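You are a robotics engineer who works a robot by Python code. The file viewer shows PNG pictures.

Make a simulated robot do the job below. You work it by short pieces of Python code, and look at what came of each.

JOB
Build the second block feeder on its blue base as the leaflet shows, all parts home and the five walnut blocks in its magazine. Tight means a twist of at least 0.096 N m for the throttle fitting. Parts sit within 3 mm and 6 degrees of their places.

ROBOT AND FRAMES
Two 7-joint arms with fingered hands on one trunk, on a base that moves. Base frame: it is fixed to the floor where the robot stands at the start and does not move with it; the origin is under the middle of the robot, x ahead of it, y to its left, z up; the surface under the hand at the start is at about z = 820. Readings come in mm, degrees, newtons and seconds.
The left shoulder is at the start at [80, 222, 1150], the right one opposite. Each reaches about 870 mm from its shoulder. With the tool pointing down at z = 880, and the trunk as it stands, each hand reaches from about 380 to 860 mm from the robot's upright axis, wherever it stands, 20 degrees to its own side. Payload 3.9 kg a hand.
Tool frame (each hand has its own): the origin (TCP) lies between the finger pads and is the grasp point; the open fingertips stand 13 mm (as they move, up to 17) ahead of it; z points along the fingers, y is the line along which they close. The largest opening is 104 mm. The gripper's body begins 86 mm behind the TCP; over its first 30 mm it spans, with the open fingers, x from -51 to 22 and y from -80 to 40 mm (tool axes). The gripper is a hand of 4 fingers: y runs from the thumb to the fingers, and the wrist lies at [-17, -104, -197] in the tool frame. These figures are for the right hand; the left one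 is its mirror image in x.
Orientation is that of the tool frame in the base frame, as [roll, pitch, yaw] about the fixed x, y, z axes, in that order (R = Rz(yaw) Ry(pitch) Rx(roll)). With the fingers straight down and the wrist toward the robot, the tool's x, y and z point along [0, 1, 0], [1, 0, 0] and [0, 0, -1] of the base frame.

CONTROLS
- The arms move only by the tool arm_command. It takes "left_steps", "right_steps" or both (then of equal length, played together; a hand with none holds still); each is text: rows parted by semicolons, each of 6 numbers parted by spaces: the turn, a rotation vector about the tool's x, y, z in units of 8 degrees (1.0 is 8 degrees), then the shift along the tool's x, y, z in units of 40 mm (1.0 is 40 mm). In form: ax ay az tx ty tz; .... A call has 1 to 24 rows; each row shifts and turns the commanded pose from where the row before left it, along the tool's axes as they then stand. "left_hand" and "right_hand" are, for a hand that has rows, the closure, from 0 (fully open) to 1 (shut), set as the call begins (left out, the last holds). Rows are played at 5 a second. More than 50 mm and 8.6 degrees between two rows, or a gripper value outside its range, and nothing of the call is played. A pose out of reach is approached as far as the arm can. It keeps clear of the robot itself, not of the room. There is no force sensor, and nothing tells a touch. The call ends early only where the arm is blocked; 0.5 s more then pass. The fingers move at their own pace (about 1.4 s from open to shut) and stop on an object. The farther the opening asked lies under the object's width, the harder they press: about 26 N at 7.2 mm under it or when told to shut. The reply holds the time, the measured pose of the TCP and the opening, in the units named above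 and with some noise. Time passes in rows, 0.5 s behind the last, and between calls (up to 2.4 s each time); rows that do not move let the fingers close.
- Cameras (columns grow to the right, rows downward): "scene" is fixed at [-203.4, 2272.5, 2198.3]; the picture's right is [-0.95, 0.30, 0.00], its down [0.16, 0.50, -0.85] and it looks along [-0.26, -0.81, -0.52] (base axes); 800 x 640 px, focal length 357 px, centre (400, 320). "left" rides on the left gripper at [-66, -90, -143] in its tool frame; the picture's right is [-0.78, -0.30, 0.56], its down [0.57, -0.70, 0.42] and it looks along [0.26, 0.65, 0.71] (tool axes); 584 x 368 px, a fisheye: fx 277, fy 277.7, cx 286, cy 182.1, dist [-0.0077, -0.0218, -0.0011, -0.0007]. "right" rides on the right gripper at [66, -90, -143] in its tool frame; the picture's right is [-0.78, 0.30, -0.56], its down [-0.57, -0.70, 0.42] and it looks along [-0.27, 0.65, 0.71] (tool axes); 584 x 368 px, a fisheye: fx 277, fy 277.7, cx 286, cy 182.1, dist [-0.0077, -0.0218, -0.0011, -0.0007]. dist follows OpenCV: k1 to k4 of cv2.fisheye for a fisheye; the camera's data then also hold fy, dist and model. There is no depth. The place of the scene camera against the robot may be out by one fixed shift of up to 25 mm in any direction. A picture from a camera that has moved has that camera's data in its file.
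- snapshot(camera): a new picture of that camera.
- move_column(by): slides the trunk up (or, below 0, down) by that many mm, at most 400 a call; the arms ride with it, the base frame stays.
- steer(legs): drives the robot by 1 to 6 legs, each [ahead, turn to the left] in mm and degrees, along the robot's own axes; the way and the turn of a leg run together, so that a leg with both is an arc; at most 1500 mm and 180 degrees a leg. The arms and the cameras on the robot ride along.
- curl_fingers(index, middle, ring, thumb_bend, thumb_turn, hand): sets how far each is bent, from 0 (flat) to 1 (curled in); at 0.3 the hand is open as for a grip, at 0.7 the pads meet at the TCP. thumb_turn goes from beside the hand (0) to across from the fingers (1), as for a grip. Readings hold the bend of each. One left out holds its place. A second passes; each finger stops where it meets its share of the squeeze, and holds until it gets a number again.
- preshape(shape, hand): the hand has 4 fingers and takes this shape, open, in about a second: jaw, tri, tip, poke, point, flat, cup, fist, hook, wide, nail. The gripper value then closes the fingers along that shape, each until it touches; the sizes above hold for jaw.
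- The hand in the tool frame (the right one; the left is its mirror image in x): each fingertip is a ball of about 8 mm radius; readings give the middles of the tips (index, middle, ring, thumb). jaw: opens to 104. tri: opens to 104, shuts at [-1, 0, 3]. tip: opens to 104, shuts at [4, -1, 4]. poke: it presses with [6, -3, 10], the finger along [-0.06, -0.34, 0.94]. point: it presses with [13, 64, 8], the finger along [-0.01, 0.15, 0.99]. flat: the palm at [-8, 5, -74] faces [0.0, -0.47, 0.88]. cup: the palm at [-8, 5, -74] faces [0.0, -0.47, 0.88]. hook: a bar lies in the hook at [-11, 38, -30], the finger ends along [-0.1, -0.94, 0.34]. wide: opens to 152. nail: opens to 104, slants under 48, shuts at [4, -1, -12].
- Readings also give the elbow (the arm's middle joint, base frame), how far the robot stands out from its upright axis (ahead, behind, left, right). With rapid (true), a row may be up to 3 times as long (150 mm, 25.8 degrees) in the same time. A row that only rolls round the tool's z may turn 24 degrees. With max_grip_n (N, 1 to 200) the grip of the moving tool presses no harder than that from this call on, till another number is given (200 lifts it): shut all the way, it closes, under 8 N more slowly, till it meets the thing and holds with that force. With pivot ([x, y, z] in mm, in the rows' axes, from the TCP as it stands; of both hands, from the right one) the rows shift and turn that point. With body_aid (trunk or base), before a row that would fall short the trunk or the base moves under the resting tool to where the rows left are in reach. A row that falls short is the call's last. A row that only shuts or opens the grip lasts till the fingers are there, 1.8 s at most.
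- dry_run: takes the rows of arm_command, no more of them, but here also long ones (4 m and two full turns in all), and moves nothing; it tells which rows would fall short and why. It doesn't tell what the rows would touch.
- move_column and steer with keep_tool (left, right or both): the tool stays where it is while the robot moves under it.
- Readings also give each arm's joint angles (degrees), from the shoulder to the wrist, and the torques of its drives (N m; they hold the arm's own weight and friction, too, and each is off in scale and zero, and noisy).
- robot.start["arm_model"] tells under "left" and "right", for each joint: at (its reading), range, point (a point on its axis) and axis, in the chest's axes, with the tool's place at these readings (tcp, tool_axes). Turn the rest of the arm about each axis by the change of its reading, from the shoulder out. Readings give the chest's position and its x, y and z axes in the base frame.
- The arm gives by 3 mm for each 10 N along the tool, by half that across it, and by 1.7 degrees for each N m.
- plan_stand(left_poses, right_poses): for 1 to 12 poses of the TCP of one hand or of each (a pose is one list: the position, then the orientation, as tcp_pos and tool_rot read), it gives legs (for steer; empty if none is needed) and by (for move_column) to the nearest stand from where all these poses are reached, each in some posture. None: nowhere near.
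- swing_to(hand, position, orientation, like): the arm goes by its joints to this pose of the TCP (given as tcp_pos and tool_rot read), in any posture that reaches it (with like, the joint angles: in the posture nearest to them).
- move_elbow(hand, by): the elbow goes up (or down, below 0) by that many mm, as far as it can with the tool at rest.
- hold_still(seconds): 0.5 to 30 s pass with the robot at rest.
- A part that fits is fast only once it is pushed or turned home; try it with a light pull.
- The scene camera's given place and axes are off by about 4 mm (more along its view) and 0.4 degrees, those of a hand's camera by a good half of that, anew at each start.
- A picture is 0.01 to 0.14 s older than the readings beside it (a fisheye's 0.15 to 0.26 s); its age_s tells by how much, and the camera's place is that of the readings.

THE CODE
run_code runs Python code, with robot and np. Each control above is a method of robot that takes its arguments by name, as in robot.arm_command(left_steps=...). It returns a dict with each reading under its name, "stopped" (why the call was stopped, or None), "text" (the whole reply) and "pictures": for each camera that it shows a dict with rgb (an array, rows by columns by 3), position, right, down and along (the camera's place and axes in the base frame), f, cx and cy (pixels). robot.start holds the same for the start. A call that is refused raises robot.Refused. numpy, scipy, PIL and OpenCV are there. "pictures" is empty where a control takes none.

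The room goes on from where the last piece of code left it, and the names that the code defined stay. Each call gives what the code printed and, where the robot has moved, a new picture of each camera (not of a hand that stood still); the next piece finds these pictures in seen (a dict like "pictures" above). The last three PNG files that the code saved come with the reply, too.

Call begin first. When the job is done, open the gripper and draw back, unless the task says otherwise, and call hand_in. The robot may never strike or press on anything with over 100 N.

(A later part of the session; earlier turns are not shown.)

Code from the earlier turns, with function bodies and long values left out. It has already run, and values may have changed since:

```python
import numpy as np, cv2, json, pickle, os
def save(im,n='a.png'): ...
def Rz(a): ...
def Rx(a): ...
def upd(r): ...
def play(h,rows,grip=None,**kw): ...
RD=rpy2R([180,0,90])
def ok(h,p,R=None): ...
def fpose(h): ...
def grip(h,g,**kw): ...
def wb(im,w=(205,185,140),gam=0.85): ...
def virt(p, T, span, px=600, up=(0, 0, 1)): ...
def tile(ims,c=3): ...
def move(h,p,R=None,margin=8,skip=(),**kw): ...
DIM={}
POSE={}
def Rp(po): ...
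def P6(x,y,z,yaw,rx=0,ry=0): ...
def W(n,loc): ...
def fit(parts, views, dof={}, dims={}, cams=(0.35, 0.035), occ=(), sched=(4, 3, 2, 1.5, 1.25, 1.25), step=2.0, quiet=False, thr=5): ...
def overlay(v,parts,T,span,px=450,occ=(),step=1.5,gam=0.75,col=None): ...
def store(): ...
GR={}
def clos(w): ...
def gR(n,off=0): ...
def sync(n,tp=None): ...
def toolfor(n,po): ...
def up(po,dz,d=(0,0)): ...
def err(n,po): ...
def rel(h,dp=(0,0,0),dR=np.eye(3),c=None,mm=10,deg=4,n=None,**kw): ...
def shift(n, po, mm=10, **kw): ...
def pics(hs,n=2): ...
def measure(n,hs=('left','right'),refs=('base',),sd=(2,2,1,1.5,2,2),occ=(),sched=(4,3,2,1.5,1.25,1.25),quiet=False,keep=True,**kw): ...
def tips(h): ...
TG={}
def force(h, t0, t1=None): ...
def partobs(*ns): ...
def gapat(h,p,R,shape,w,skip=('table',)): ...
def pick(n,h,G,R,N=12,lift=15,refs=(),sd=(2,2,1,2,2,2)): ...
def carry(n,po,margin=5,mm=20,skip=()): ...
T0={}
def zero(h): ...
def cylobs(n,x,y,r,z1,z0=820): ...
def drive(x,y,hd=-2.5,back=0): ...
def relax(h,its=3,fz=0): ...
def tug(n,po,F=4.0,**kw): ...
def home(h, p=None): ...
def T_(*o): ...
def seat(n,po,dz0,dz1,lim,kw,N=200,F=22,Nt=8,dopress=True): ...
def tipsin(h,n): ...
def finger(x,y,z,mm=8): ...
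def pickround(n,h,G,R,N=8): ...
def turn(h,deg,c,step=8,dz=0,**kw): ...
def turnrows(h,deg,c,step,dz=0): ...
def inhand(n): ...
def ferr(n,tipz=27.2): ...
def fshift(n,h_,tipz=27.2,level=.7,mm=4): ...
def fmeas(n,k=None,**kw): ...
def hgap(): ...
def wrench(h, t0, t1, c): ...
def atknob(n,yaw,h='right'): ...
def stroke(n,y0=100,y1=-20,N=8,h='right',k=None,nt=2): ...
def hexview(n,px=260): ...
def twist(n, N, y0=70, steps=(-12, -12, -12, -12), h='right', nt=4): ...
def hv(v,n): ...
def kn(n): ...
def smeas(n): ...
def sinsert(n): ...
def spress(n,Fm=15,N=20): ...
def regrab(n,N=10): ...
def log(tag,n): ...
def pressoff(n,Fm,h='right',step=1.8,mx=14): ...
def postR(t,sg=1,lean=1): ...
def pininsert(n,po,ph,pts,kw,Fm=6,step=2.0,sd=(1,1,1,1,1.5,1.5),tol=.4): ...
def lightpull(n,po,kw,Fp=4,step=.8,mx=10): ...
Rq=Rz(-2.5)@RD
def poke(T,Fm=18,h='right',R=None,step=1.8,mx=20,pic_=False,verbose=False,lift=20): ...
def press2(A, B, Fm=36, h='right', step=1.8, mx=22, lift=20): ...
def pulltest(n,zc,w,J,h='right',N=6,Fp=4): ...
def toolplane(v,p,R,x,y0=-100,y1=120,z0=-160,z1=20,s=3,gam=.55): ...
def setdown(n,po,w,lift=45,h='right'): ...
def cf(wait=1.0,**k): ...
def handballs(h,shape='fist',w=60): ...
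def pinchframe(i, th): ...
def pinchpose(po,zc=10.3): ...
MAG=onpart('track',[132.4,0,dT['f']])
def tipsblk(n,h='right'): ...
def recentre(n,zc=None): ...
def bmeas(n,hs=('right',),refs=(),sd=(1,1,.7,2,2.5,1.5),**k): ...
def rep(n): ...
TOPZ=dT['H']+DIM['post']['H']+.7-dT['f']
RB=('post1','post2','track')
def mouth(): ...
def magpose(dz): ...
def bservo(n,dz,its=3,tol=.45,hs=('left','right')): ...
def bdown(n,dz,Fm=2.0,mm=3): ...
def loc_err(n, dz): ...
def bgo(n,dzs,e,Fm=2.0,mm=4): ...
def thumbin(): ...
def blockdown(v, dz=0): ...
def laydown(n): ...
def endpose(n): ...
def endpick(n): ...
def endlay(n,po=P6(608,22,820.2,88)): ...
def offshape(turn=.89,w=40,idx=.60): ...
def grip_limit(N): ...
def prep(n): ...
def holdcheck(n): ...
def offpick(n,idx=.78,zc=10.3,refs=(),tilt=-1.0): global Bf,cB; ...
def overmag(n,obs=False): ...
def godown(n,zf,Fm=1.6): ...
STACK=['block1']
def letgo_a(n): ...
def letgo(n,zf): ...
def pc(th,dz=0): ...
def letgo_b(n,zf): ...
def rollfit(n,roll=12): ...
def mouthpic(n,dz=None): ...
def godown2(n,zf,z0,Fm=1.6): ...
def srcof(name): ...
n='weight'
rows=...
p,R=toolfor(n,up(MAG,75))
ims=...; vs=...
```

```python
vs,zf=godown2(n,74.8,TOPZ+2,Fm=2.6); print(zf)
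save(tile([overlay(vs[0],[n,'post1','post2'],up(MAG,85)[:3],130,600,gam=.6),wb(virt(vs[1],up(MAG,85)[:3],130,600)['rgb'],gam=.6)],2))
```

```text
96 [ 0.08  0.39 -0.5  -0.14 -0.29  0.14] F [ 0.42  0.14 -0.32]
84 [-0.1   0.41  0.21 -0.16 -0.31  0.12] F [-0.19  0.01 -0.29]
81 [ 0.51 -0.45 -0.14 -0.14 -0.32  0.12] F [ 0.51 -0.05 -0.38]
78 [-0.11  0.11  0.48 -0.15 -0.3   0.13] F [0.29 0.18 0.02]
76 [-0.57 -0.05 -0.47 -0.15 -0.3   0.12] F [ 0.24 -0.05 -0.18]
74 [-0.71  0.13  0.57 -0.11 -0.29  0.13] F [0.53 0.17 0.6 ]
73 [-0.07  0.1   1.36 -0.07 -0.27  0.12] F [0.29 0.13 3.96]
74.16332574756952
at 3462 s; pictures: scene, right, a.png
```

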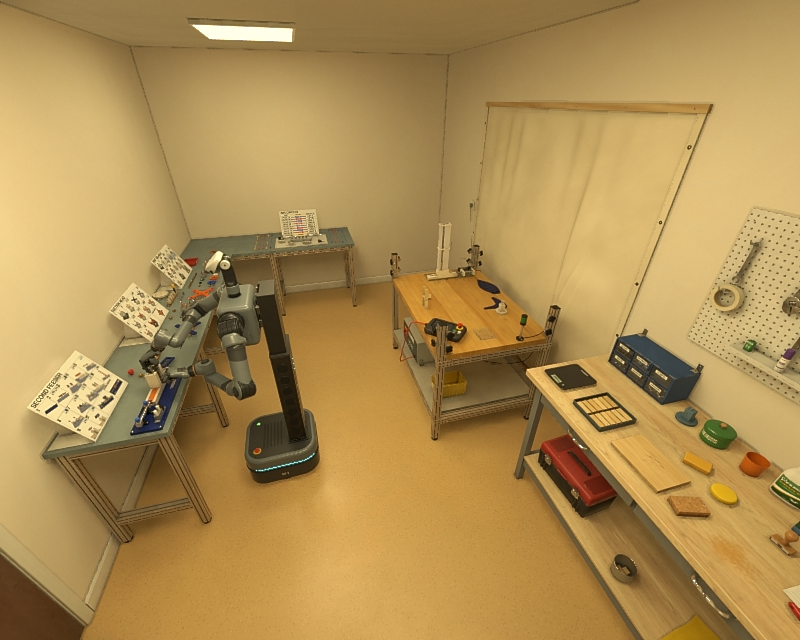

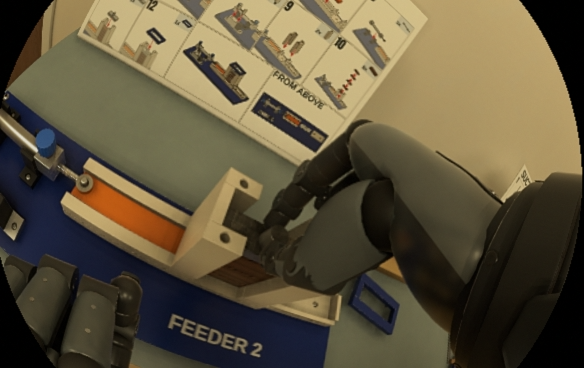

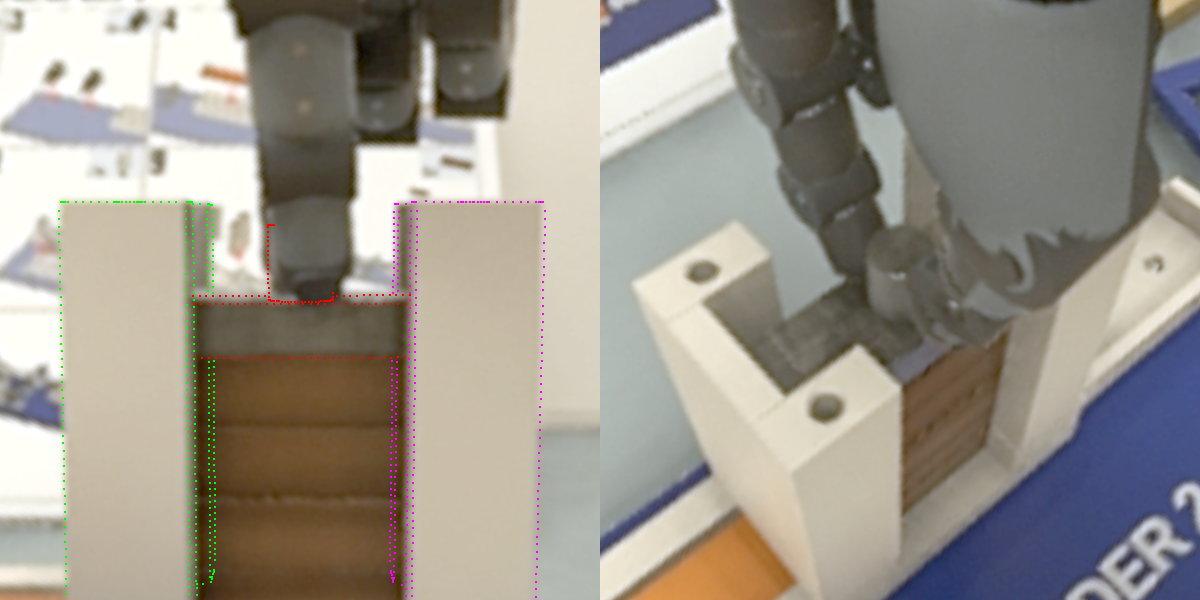

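```python
rel('right',[0,0,.8],mm=1); grip('right',clos(26)); upd(robot.hold_still(seconds=1.2)); tips('right'); GR.pop(n)
rel('right',[0,0,20],mm=4); rel('right',[0,0,40],mm=10)
POSE[n]=up(MAG,75); STACK.append(n); vs=pics(['left','right'],3)
fit([n,'post1','post2','track']+STACK[:-1],vs,dof={n:(.5,.5,.7,.5,1,.5)},step=1.2,thr=3,quiet=True,sched=(2,1.5,1.25,1.25))
print(err(n,MAG)); partobs(n); store()
save(tile([overlay(vs[0],STACK+['post1','post2'],up(MAG,55)[:3],150,450,gam=.6),wb(virt(vs[0],up(MAG,55)[:3],150,450)['rgb'],gam=.6),wb(virt(vs[1],up(MAG,75)[:3],150,450)['rgb'],gam=.6)],3))
```

```text
right w 27.5 [[8.5, 19.7, 4.0], [-10.9, -4.3, -46.7], [-29.9, -7.0, -54.4], [0.3, -22.4, 2.5]] [0.6, 0.93, 0.95, 0.59, 1.0]
[ 0.04 -0.71 75.04  0.43  0.09  0.26]
at 3468 s; pictures: scene, right, a.png
```

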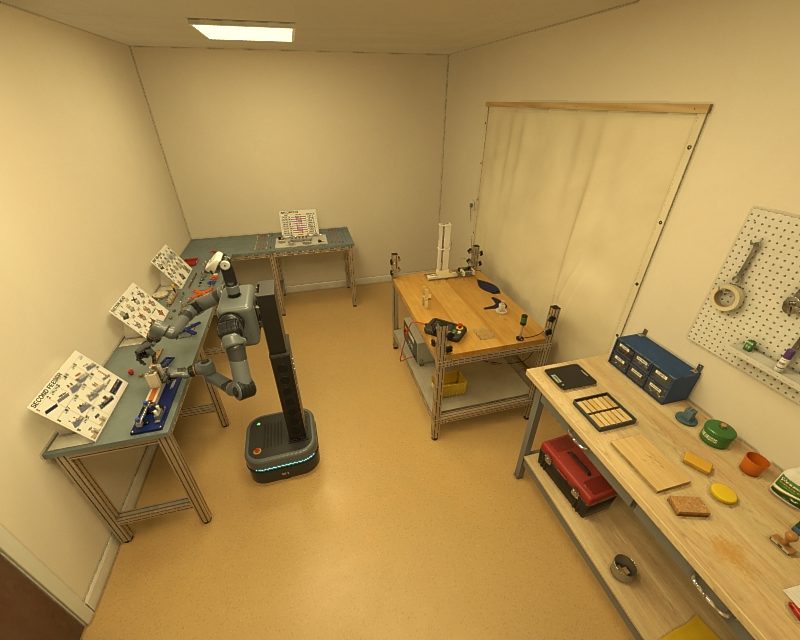

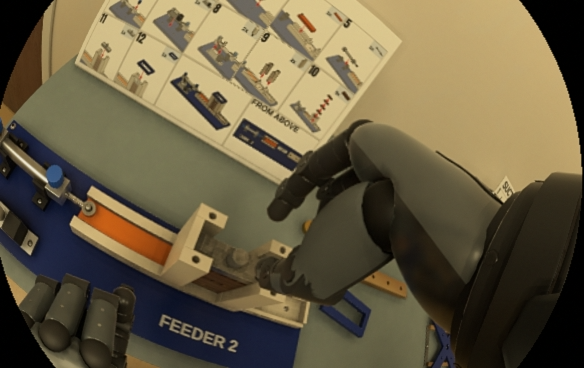

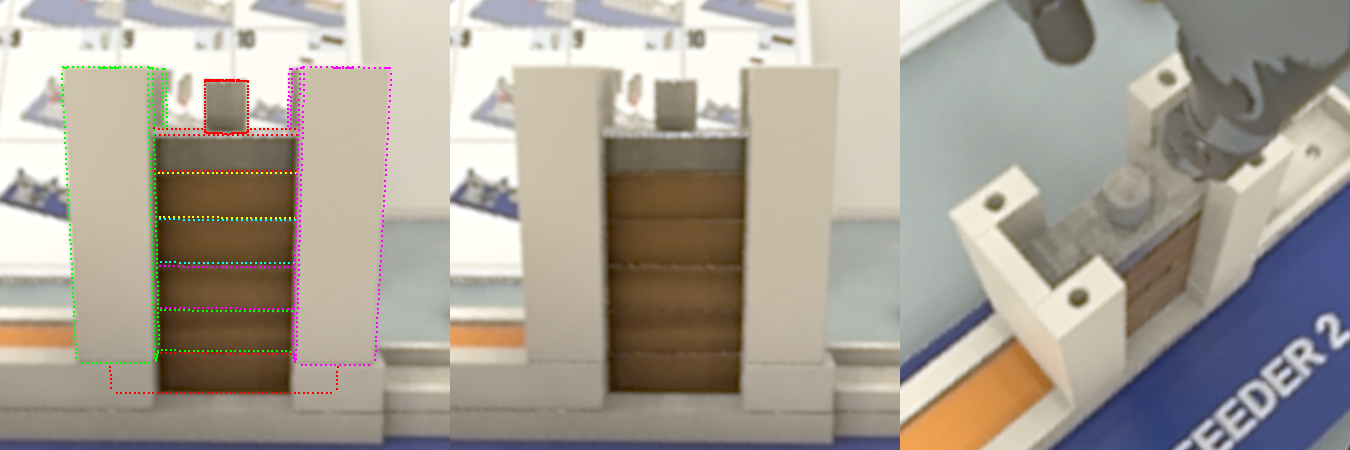

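```python
Ru=Rz(5)@RD; VS=[]
for d in ([-5,-55,150],[25,-60,140],[-40,-50,145]):
    move('right',MAG[:3]+d,Ru,margin=10); VS+=pics(['right'],3)
VS+=pics(['left'],3)
dd=(.4,.4,.4,.7,.3,.3)
fit(['post1','post2','track','base'],VS,dof={'post1':dd,'post2':dd},step=1.2,thr=3,quiet=True,sched=(3,2,1.5,1.25,1.25),occ=tuple(STACK))
print(err('post1',TG['postL']),err('post2',TG['postR']),mouth()); partobs('post1','post2')
HOL=np.array([W(pn,[0,s*DIM['post']['py'],DIM['post']['H']]) for pn in ('post1','post2') for s in (1,-1)]); print(((HOL-MAG[:3])@Rp(MAG)).round(2))
ims=[overlay(v,['post1','post2','weight'],up(MAG,TOPZ-15)[:3],130,450,gam=.6) for v in (VS[0],VS[1])]
n='frame'; Rf=gR(n,0); move('right',POSE[n][:3]+[-10,-25,115],Rf)
upd(robot.preshape(shape='tri',hand='right')); grip('right',clos(70),max_grip_n=200); upd(robot.hold_still(seconds=2)); tips('right')
v1=pics(['right'],3); move('right',POSE[n][:3]+[0,-10,65],Rf,mm=20); v2=pics(['right'],3)
p0=POSE[n].copy(); fit([n,'rack'],v1+v2,dof={n:(1.5,1.5,.3,1.5,0,0)},step=1.2,thr=3,quiet=True); print(POSE[n],POSE[n]-p0); partobs(n)
save(tile(ims+[overlay(v,[n],W(n,[0,0,4]),130,450,gam=.6) for v in v1+v2],4))
```

```text
[ 0.66 -0.13  0.39  0.17 -0.1   0.2 ] [ 0.18  0.02  0.47 -0.28 -0.14  0.11] (array([  0.27,  -0.42, 105.89]), np.float64(76.91134564916432))
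[[-33.56  18.92 105.92]
 [-33.43 -19.7  105.81]
 [ 34.07 -19.76 105.84]
 [ 34.    18.86 106.03]]
right w 69.6 [[10.8, 43.3, 3.6], [-11.1, 42.8, 4.1], [-29.9, -7.0, -54.4], [0.0, -43.7, 2.6]] [0.43, 0.43, 0.95, 0.43, 0.99]
[ 657.37  216.92  829.35 -109.45    0.      0.  ] [ 1.51  2.04  0.08 -0.31  0.    0.  ]
at 3481 s; pictures: scene, right, a.png
```

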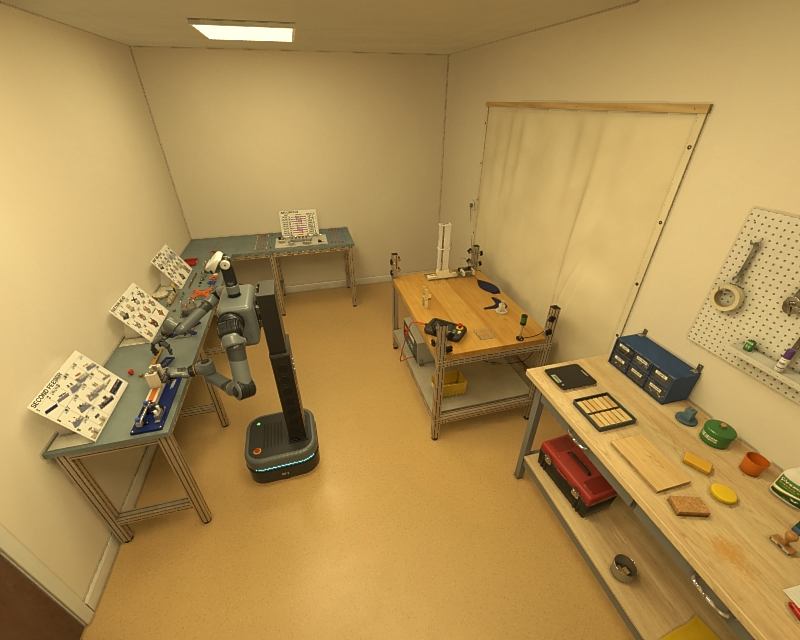

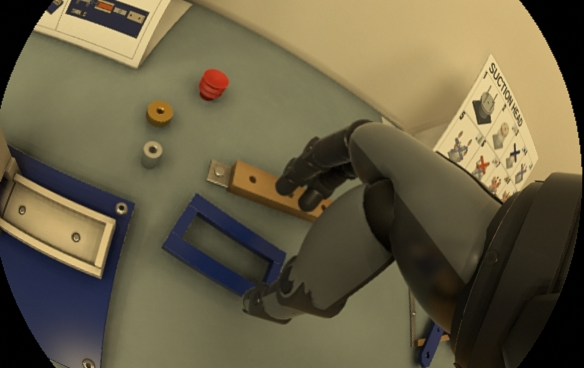

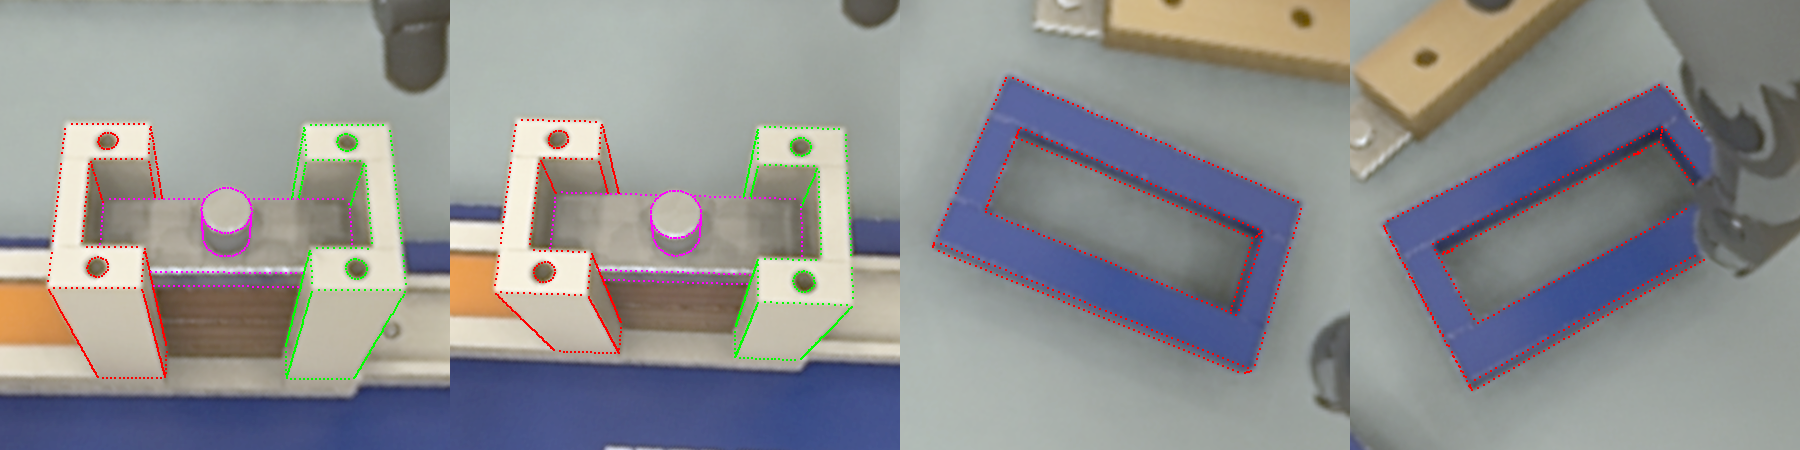

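```python
Rf=gR(n,0); G=W(n,[0,0,4.0])-Rf@[-.3,-.8,3.3]
grip('right',clos(66),max_grip_n=200); upd(robot.hold_still(seconds=1)); tips('right')
g1=gapat('right',G,Rf,'tri',66,skip=(n,'table')); print(G,g1,gapat('right',G,Rf,'tri',66,skip=(n,)),gapat('right',G,Rf,'tri',66,skip=('table',)))
assert g1[0]>3
vs=pick(n,'right',G,Rf,N=10,lift=12,refs=('rack',),sd=(1.5,1.5,1.5,2,3,2)); rep(n)
save(tile([overlay(vs[0],[n],W(n,[0,0,4]),130,500,gam=.6),wb(virt(vs[0],W(n,[0,0,4]),130,500)['rgb'],gam=.6)],2))
```

```text
right w 65.6 [[11.2, 41.6, 3.4], [-10.4, 41.3, 4.6], [-29.9, -7.0, -54.4], [0.1, -40.9, 3.7]] [0.44, 0.45, 0.95, 0.45, 0.99]
[658.23 216.94 836.65] (9.1, 'rack#0') (5.1, 'table') (5.5, 'frame#0')
at [-1.24 -0.75  0.83]
right w 47.9 [[9.0, 31.6, 4.1], [-11.3, 31.5, 4.2], [-29.9, -5.5, -63.9], [0.1, -33.5, 3.0]] [0.52, 0.52, 1.0, 0.51, 1.0]
frame [ 655.76  217.15  841.39 -110.66    1.13   -1.78] leaf [0] in hand [-0.23 -1.67  8.19]
[ 655.76  217.15  841.39 -110.66    1.13   -1.78] hand [-0.23 -1.67  8.19] [-178.8    1.9 -178.9] tips [ -9.4  32.8   3.8   0.7 -32.1   5.9]
at 3489 s; pictures: scene, right, a.png
```

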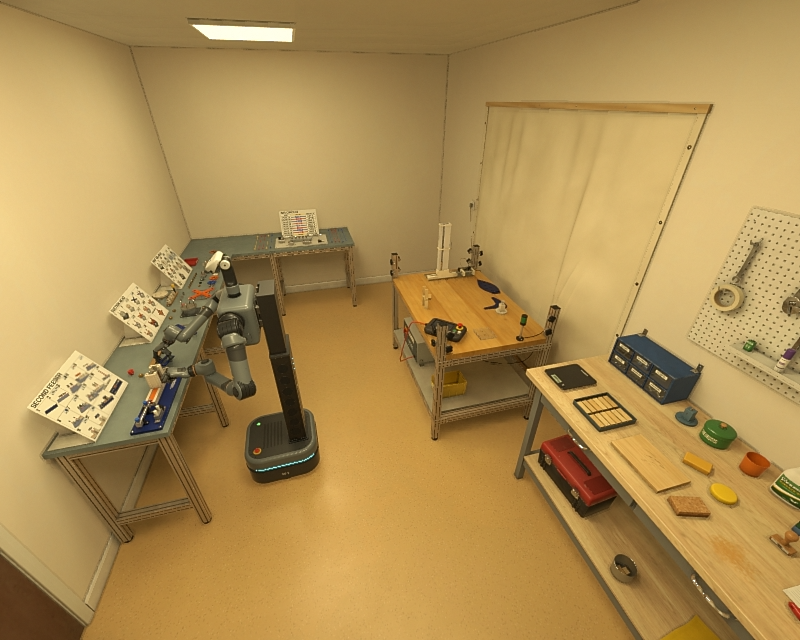

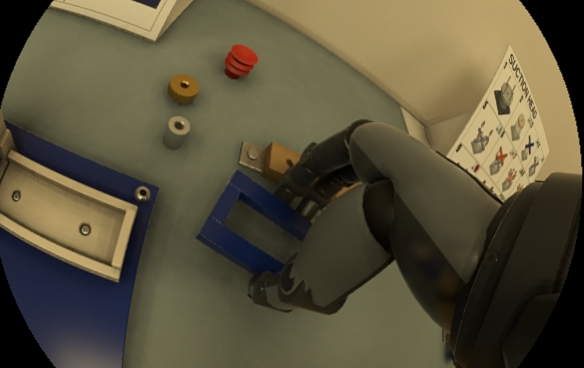

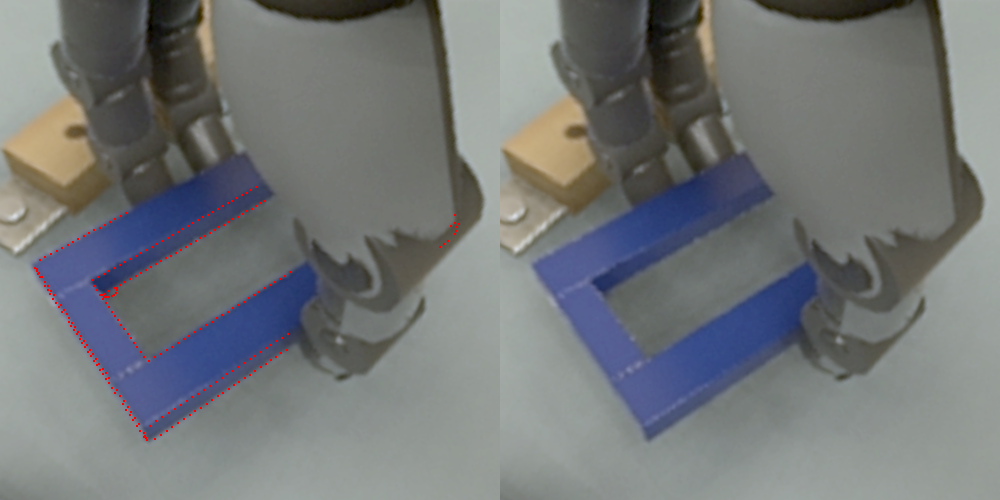

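```python
FT=MAG.copy(); FT[:3]=HOL.mean(0); print(FT,err('post1',TG['postL']))
rel('right',[0,0,50],mm=10); sync(n); carry(n,P6(625,270,995,-95),margin=10,mm=16); carry(n,up(FT,45),margin=10,mm=16); carry(n,up(FT,20),margin=4,mm=8)
vs=measure(n,('left','right'),refs=('post1','post2','track','base'),sd=(1.5,1.5,1,2,2,2),thr=3,step=1.2,occ=tuple(STACK)); print(err(n,FT),hgap()); rep(n)
vs=pics(['left','right'],4); T=up(FT,8)[:3]
save(tile([overlay(vs[0],[n,'post1','post2'],T,125,600,gam=.6),wb(virt(vs[0],T,125,600)['rgb'],gam=.6),overlay(vs[1],[n,'post1','post2'],T,125,600,gam=.6)],3))
```

```text
[638.1  449.77 951.5  -92.34  -0.13   0.12] [ 0.66 -0.13  0.39  0.17 -0.1   0.2 ]
frame [639.06 450.92 971.21 -91.64  -0.84   2.3 ] leaf [21, 146] in hand [ 0.35 -1.61  8.45]
[-1.23  0.87 19.71 -0.73  2.17  0.72] 75.7
[639.06 450.92 971.21 -91.64  -0.84   2.3 ] hand [ 0.35 -1.61  8.45] [-179.6   -0.1 -179.8] tips [ -8.7  33.8   4.6   0.4 -31.2   6.1]
at 3498 s; pictures: scene, right, a.png
```

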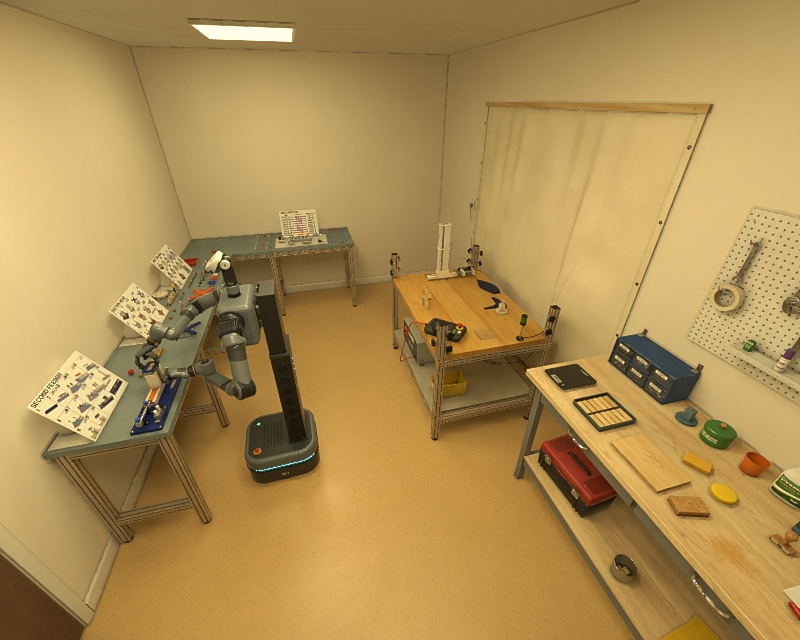

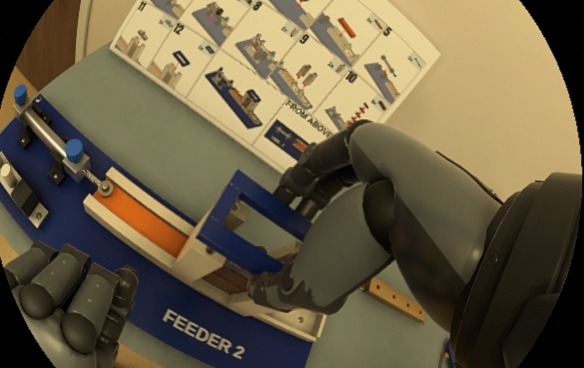

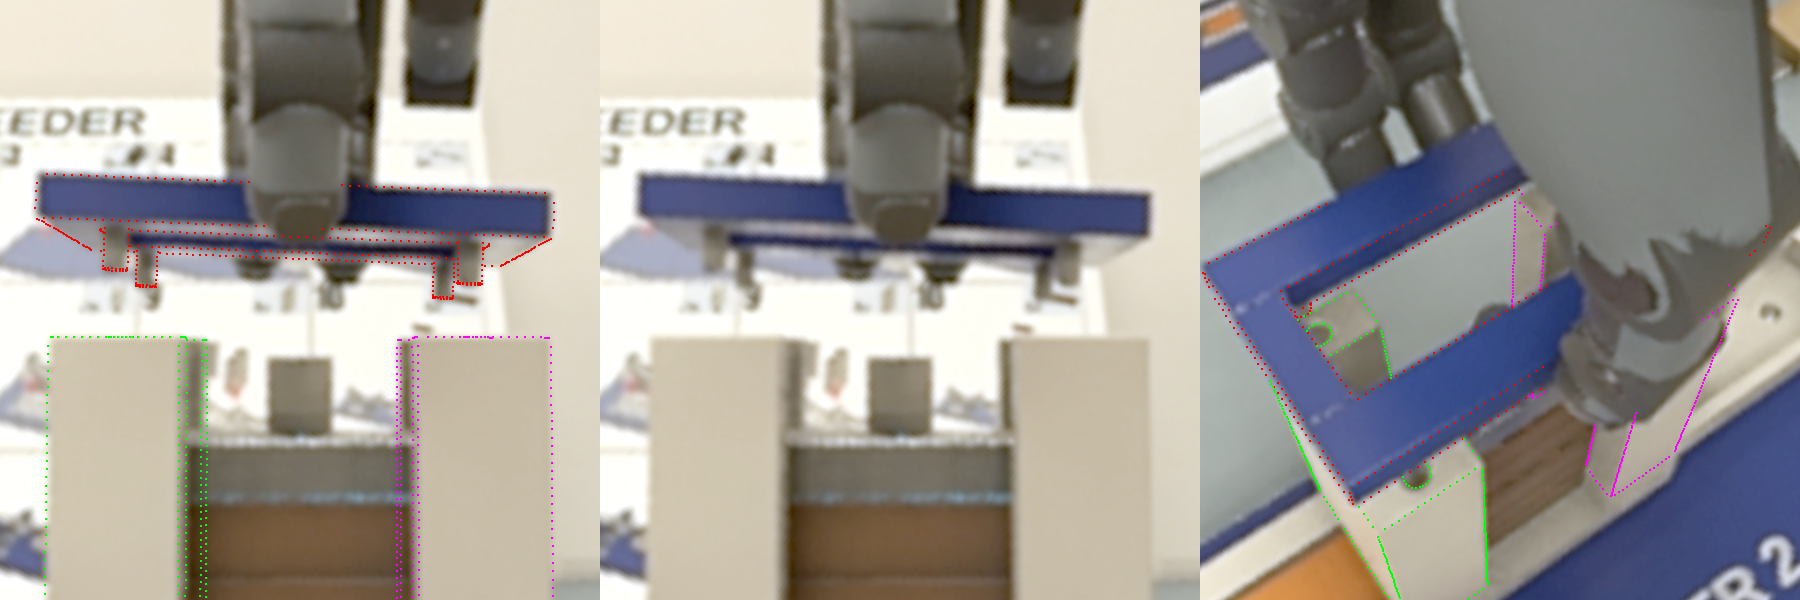

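```python
PINS=np.array([[sx*DIM['frame']['px'],sy*DIM['frame']['py'],-DIM['frame']['ph']] for sx,sy in ((-1,1),(-1,-1),(1,-1),(1,1))])
def fmeas(sd=(1,1,1,1.2,1.2,1.2)): return measure('frame',('left','right'),refs=('post1','post2','track','base'),sd=sd,thr=3,step=1.2,occ=tuple(STACK),quiet=True,sched=(3,2,1.5,1.25,1.25))
def pinerr(): return ((np.array([W('frame',p) for p in PINS])-HOL)@Rp(MAG)).round(2)
def fpic(dz=5):
    vs=pics(['left','right'],4); T=up(FT,dz)[:3]
    return [overlay(vs[0],['frame','post1','post2'],T,115,600,gam=.6),wb(virt(vs[0],T,115,600)['rgb'],gam=.6),wb(virt(vs[1],T,115,600)['rgb'],gam=.6)]
for dz in (14,11,10.5,10.5):
    shift(n,up(FT,dz),mm=3); vs=fmeas(); e=err(n,up(FT,dz)); print(dz,e,GR[n][1])
    if dz<11 and np.abs(e[:2]).max()<.3: break
print(pinerr()); save(tile(fpic(),3))
```

```text
14 [-0.13 -0.93  0.06 -0.41 -0.07  0.2 ] [ 0.29 -1.49  8.6 ]
11 [ 0.37  0.43  0.88  0.12 -0.17 -0.35] [ 0.24 -1.55  8.56]
10.5 [-0.19 -0.18 -0.77  0.26  0.33  0.21] [ 0.3  -1.69  8.24]
[[-0.36 -0.24  1.55]
 [-0.35 -0.4   1.48]
 [-0.13 -0.09  1.06]
 [-0.19  0.08  1.05]]
at 3502 s; pictures: scene, right, a.png
```

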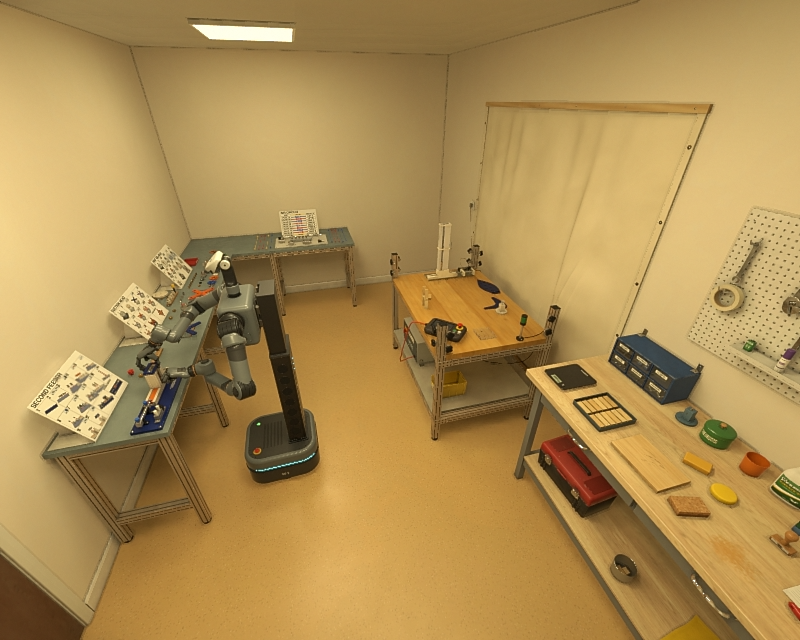

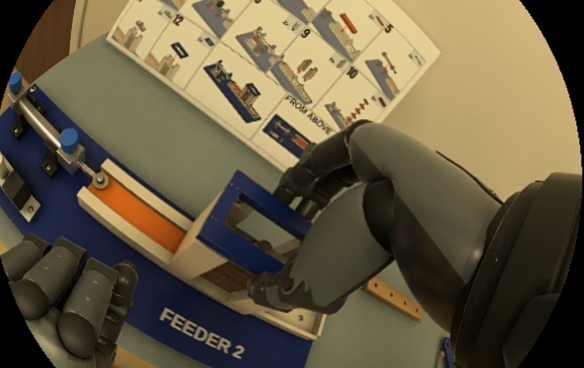

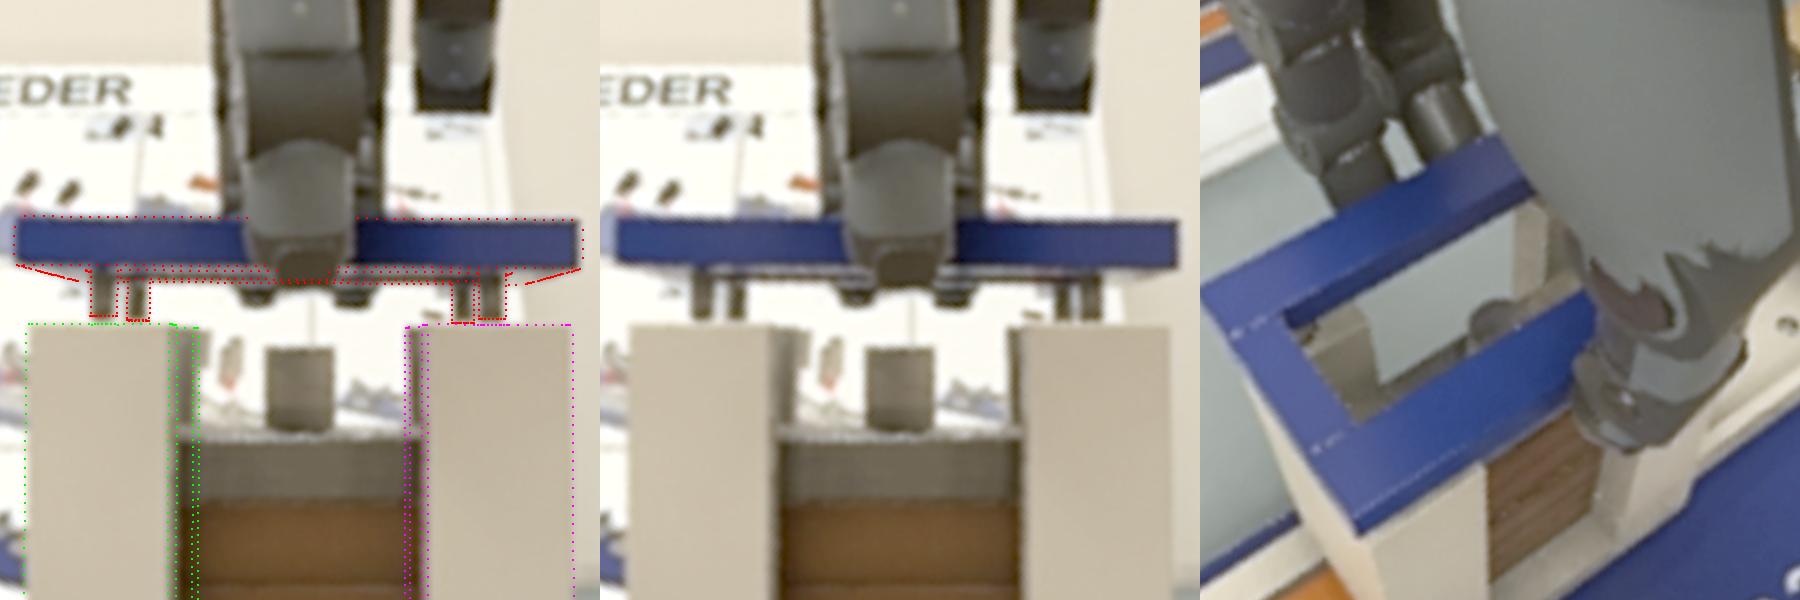

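```python
zero('right')
for k in range(7):
    e=err(n,FT)
    rel('right',Rp(MAG)@np.r_[np.clip(-e[:2]*.5,-.4,.4),-1.6],mm=1.2); vs=fmeas(); e=err(n,FT); F=force('right',T0['right']); print(k,e,GR[n][1],F)
    if F[2]>3.5 or abs(e[3])>2 or abs(e[4])>1.5 or e[2]<.6: break
print(pinerr()); save(tile(fpic(),3))
```

```text
0 [0.02 0.04 8.72 0.12 1.18 0.93] [-0.03 -1.61  8.06] [ 0.1   0.08 -0.42]
1 [-0.31  0.53  6.92  0.02 -0.11  0.38] [ 0.18 -1.33  8.58] [ 0.1  -0.17 -0.1 ]
2 [ 0.    0.5   4.94 -0.02 -0.18  0.21] [ 0.16 -1.5   8.49] [ 0.44 -0.17 -0.74]
3 [-0.09  0.58  3.65 -0.07 -0.13  0.24] [ 0.14 -1.42  8.56] [-0.42 -0.03  0.  ]
4 [-0.39 -0.02  2.17  0.15 -0.26  0.2 ] [ 0.19 -1.49  8.41] [ 0.42 -0.04 -0.57]
5 [ 0.38 -0.06  1.17  1.29 -0.03  0.01] [ 0.17 -1.48  8.19] [0.46 0.01 1.58]
6 [ 0.41  0.01  1.13  1.3  -0.03  0.01] [ 0.06 -1.46  7.99] [ 0.23 -0.34  3.96]
[[ 0.38  0.24 -6.9 ]
 [ 0.25  0.09 -7.67]
 [ 0.48  0.17 -7.67]
 [ 0.55  0.32 -6.98]]
at 3513 s; pictures: scene, right, a.png
```

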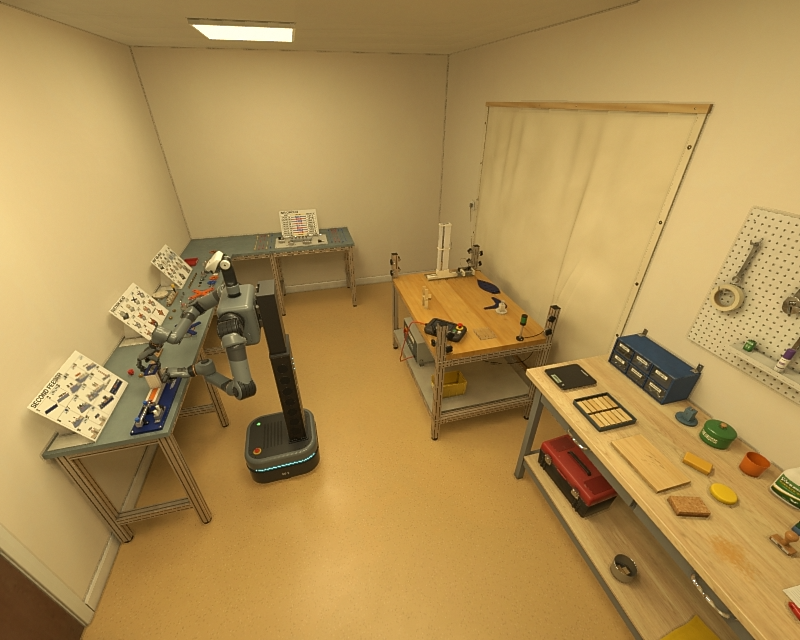

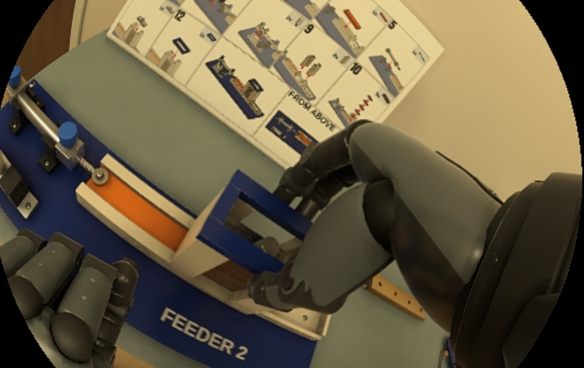

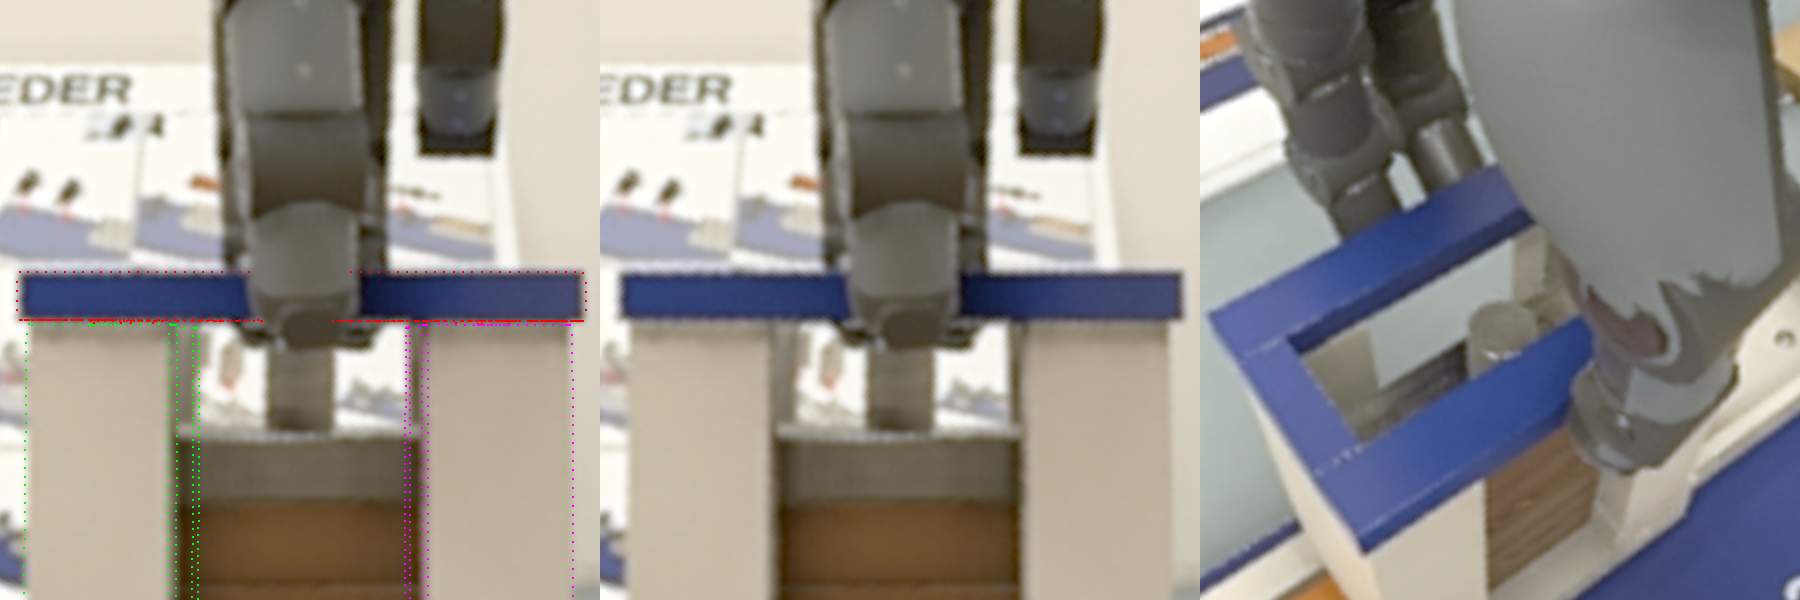

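```python
rel('right',[0,0,1.2],mm=1); grip('right',clos(70)); upd(robot.hold_still(seconds=1.2)); tips('right'); GR.pop(n)
rel('right',[0,0,15],mm=4); rel('right',[0,0,35],mm=10); partobs(n)
move('right',MAG[:3]+[-5,-50,165],Ru,margin=8)
vs=fmeas(); print(err(n,FT)); partobs(n); store(); save(tile(fpic(0),3))
upd(robot.preshape(shape='poke',hand='right')); upd(robot.hold_still(seconds=2.5)); rel('right',[0,0,3],mm=3); tips('right')
```

```text
right w 70.6 [[10.8, 41.3, 3.7], [-10.6, 41.5, 2.8], [-29.9, -6.8, -53.6], [-1.2, -44.0, 3.5]] [0.43, 0.43, 0.95, 0.43, 0.99]
[ 0.27 -0.12  1.04  0.83 -0.09  0.06]
right w 0.0 [[6.3, -9.9, -0.1], [-10.9, -3.4, -45.8], [-30.8, -7.3, -54.2], [17.0, -2.1, -35.4]] [0.74, 0.93, 0.95, 1.0, 0.85]
at 3525 s; pictures: scene, right, a.png
```

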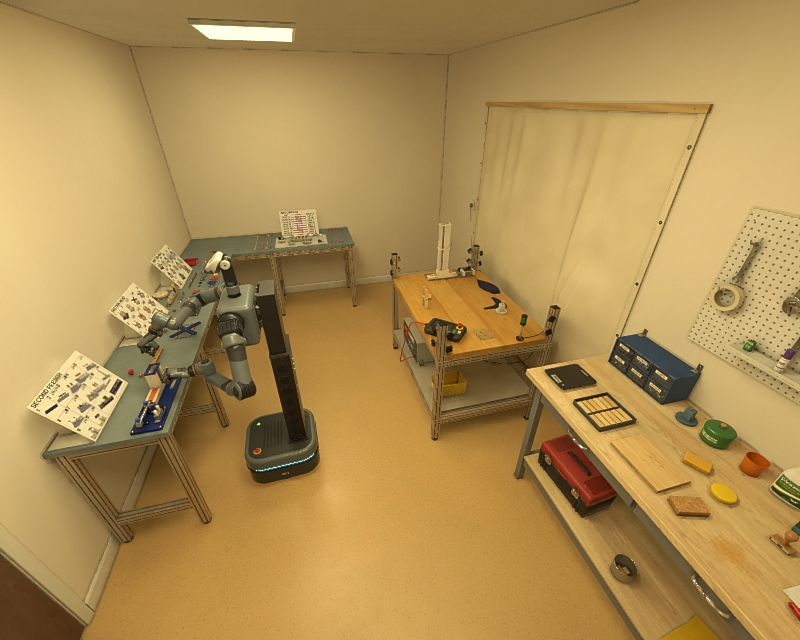

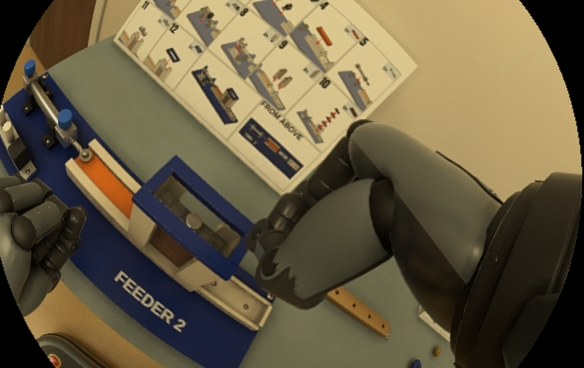

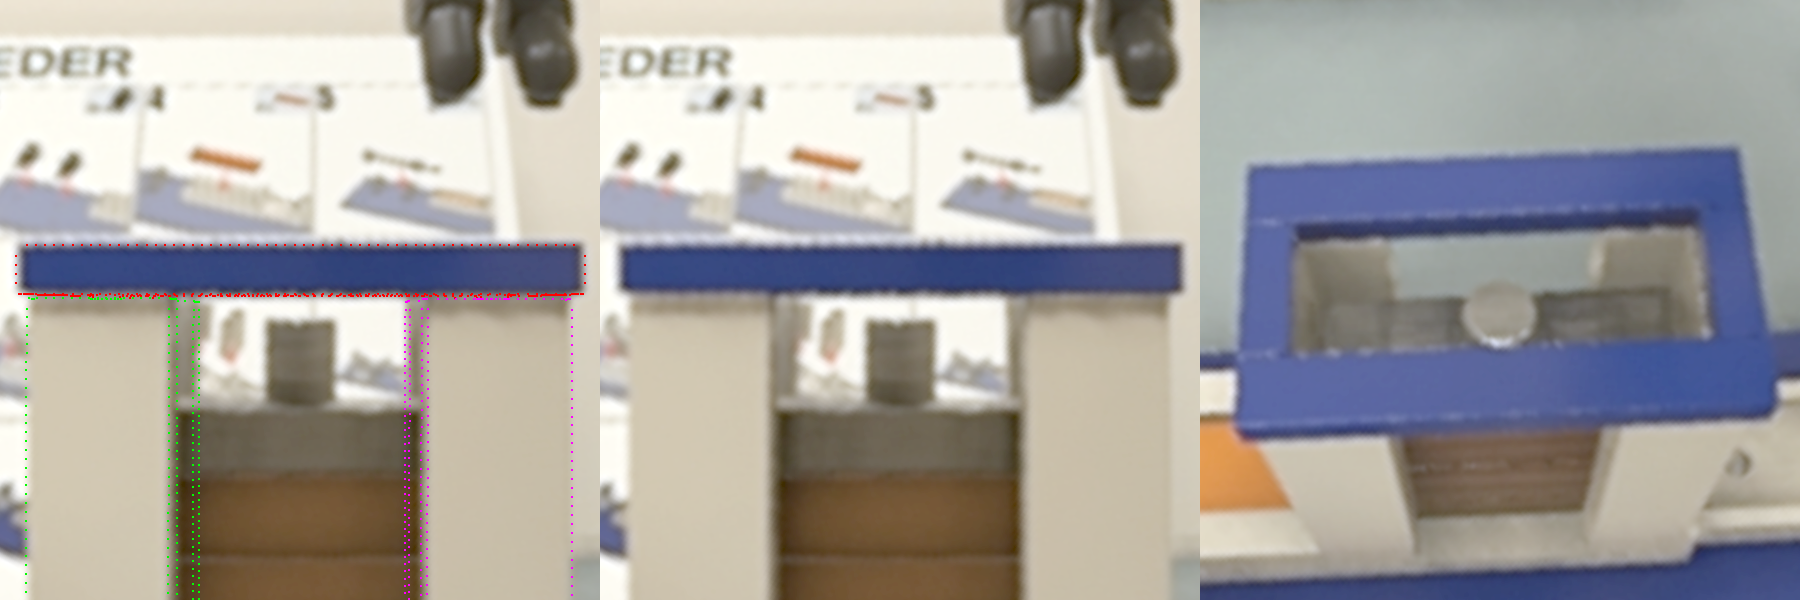

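```python
Hf=DIM['frame']['H']
def fp(x,y): return FT[:3]+Rp(FT)@[x,y,Hf+.3]
for x in (-42,42):
    poke(fp(x,0),25,R=Rq,lift=25)
move('right',MAG[:3]+[-5,-50,165],Ru,margin=8)
vs=fmeas(); print(err(n,FT)); save(tile(fpic(0),3))
```

```text
poke 7.2 [-3.41 -0.03 16.18] [10.5   1.08 10.13] 
poke 19.8 [ 2.12 -2.06 27.36] [-1.86  1.42  9.49] 
[-0.48  0.9   0.8   1.18 -0.    0.4 ]
at 3550 s; pictures: scene, a.png
```

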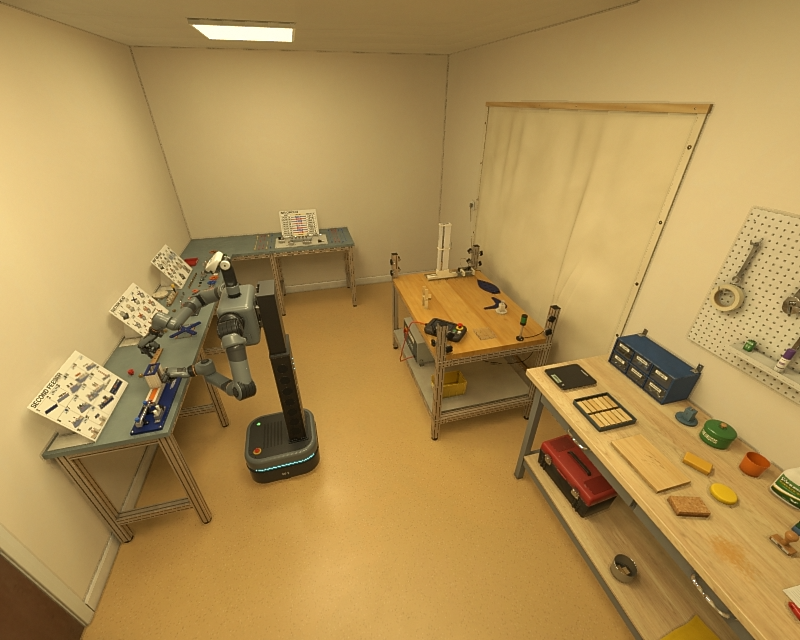

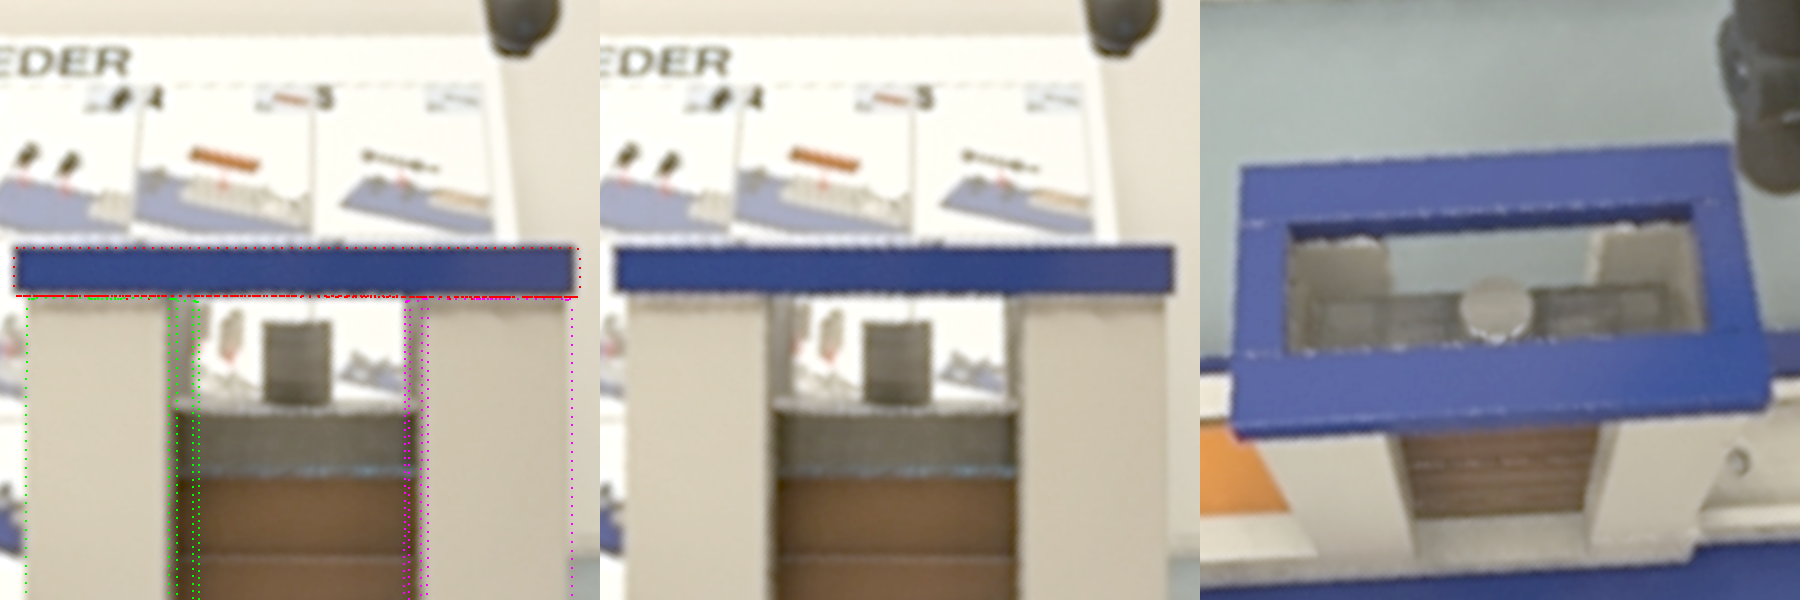

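```python
import dis
tips('right')
VS=pics(['left','right'],4)
for d in ([-45,-45,150],): 
    move('right',MAG[:3]+d,Ru,margin=10); VS+=pics(['right'],3)
dd=(.4,.4,.4,.7,.7,.7)
fit(['frame','post1','post2','track','base'],VS,dof={'post1':dd,'post2':dd,'frame':(1,1,.5,.7,.7,.7)},step=1.2,thr=3,quiet=True,sched=(3,2,1.5,1.25,1.25),occ=tuple(STACK))
print(err('post1',TG['postL']),err('post2',TG['postR']),err('frame',FT))
save(tile([wb(virt(VS[0],up(MAG,55)[:3],150,750)['rgb'],gam=.65),wb(virt(VS[2],up(MAG,55)[:3],150,750)['rgb'],gam=.65)],2))
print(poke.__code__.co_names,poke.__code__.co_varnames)
```

```text
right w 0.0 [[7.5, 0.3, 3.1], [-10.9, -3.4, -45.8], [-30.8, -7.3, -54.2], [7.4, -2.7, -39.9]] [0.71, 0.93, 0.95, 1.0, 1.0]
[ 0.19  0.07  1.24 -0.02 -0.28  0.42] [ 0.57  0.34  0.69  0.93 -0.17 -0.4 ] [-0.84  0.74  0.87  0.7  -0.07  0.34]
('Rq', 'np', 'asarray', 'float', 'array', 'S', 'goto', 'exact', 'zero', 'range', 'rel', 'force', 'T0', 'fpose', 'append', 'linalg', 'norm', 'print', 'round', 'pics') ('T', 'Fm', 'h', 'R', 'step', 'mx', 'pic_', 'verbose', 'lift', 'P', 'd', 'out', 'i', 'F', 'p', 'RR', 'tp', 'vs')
at 3552 s; pictures: scene, right, a.png
```

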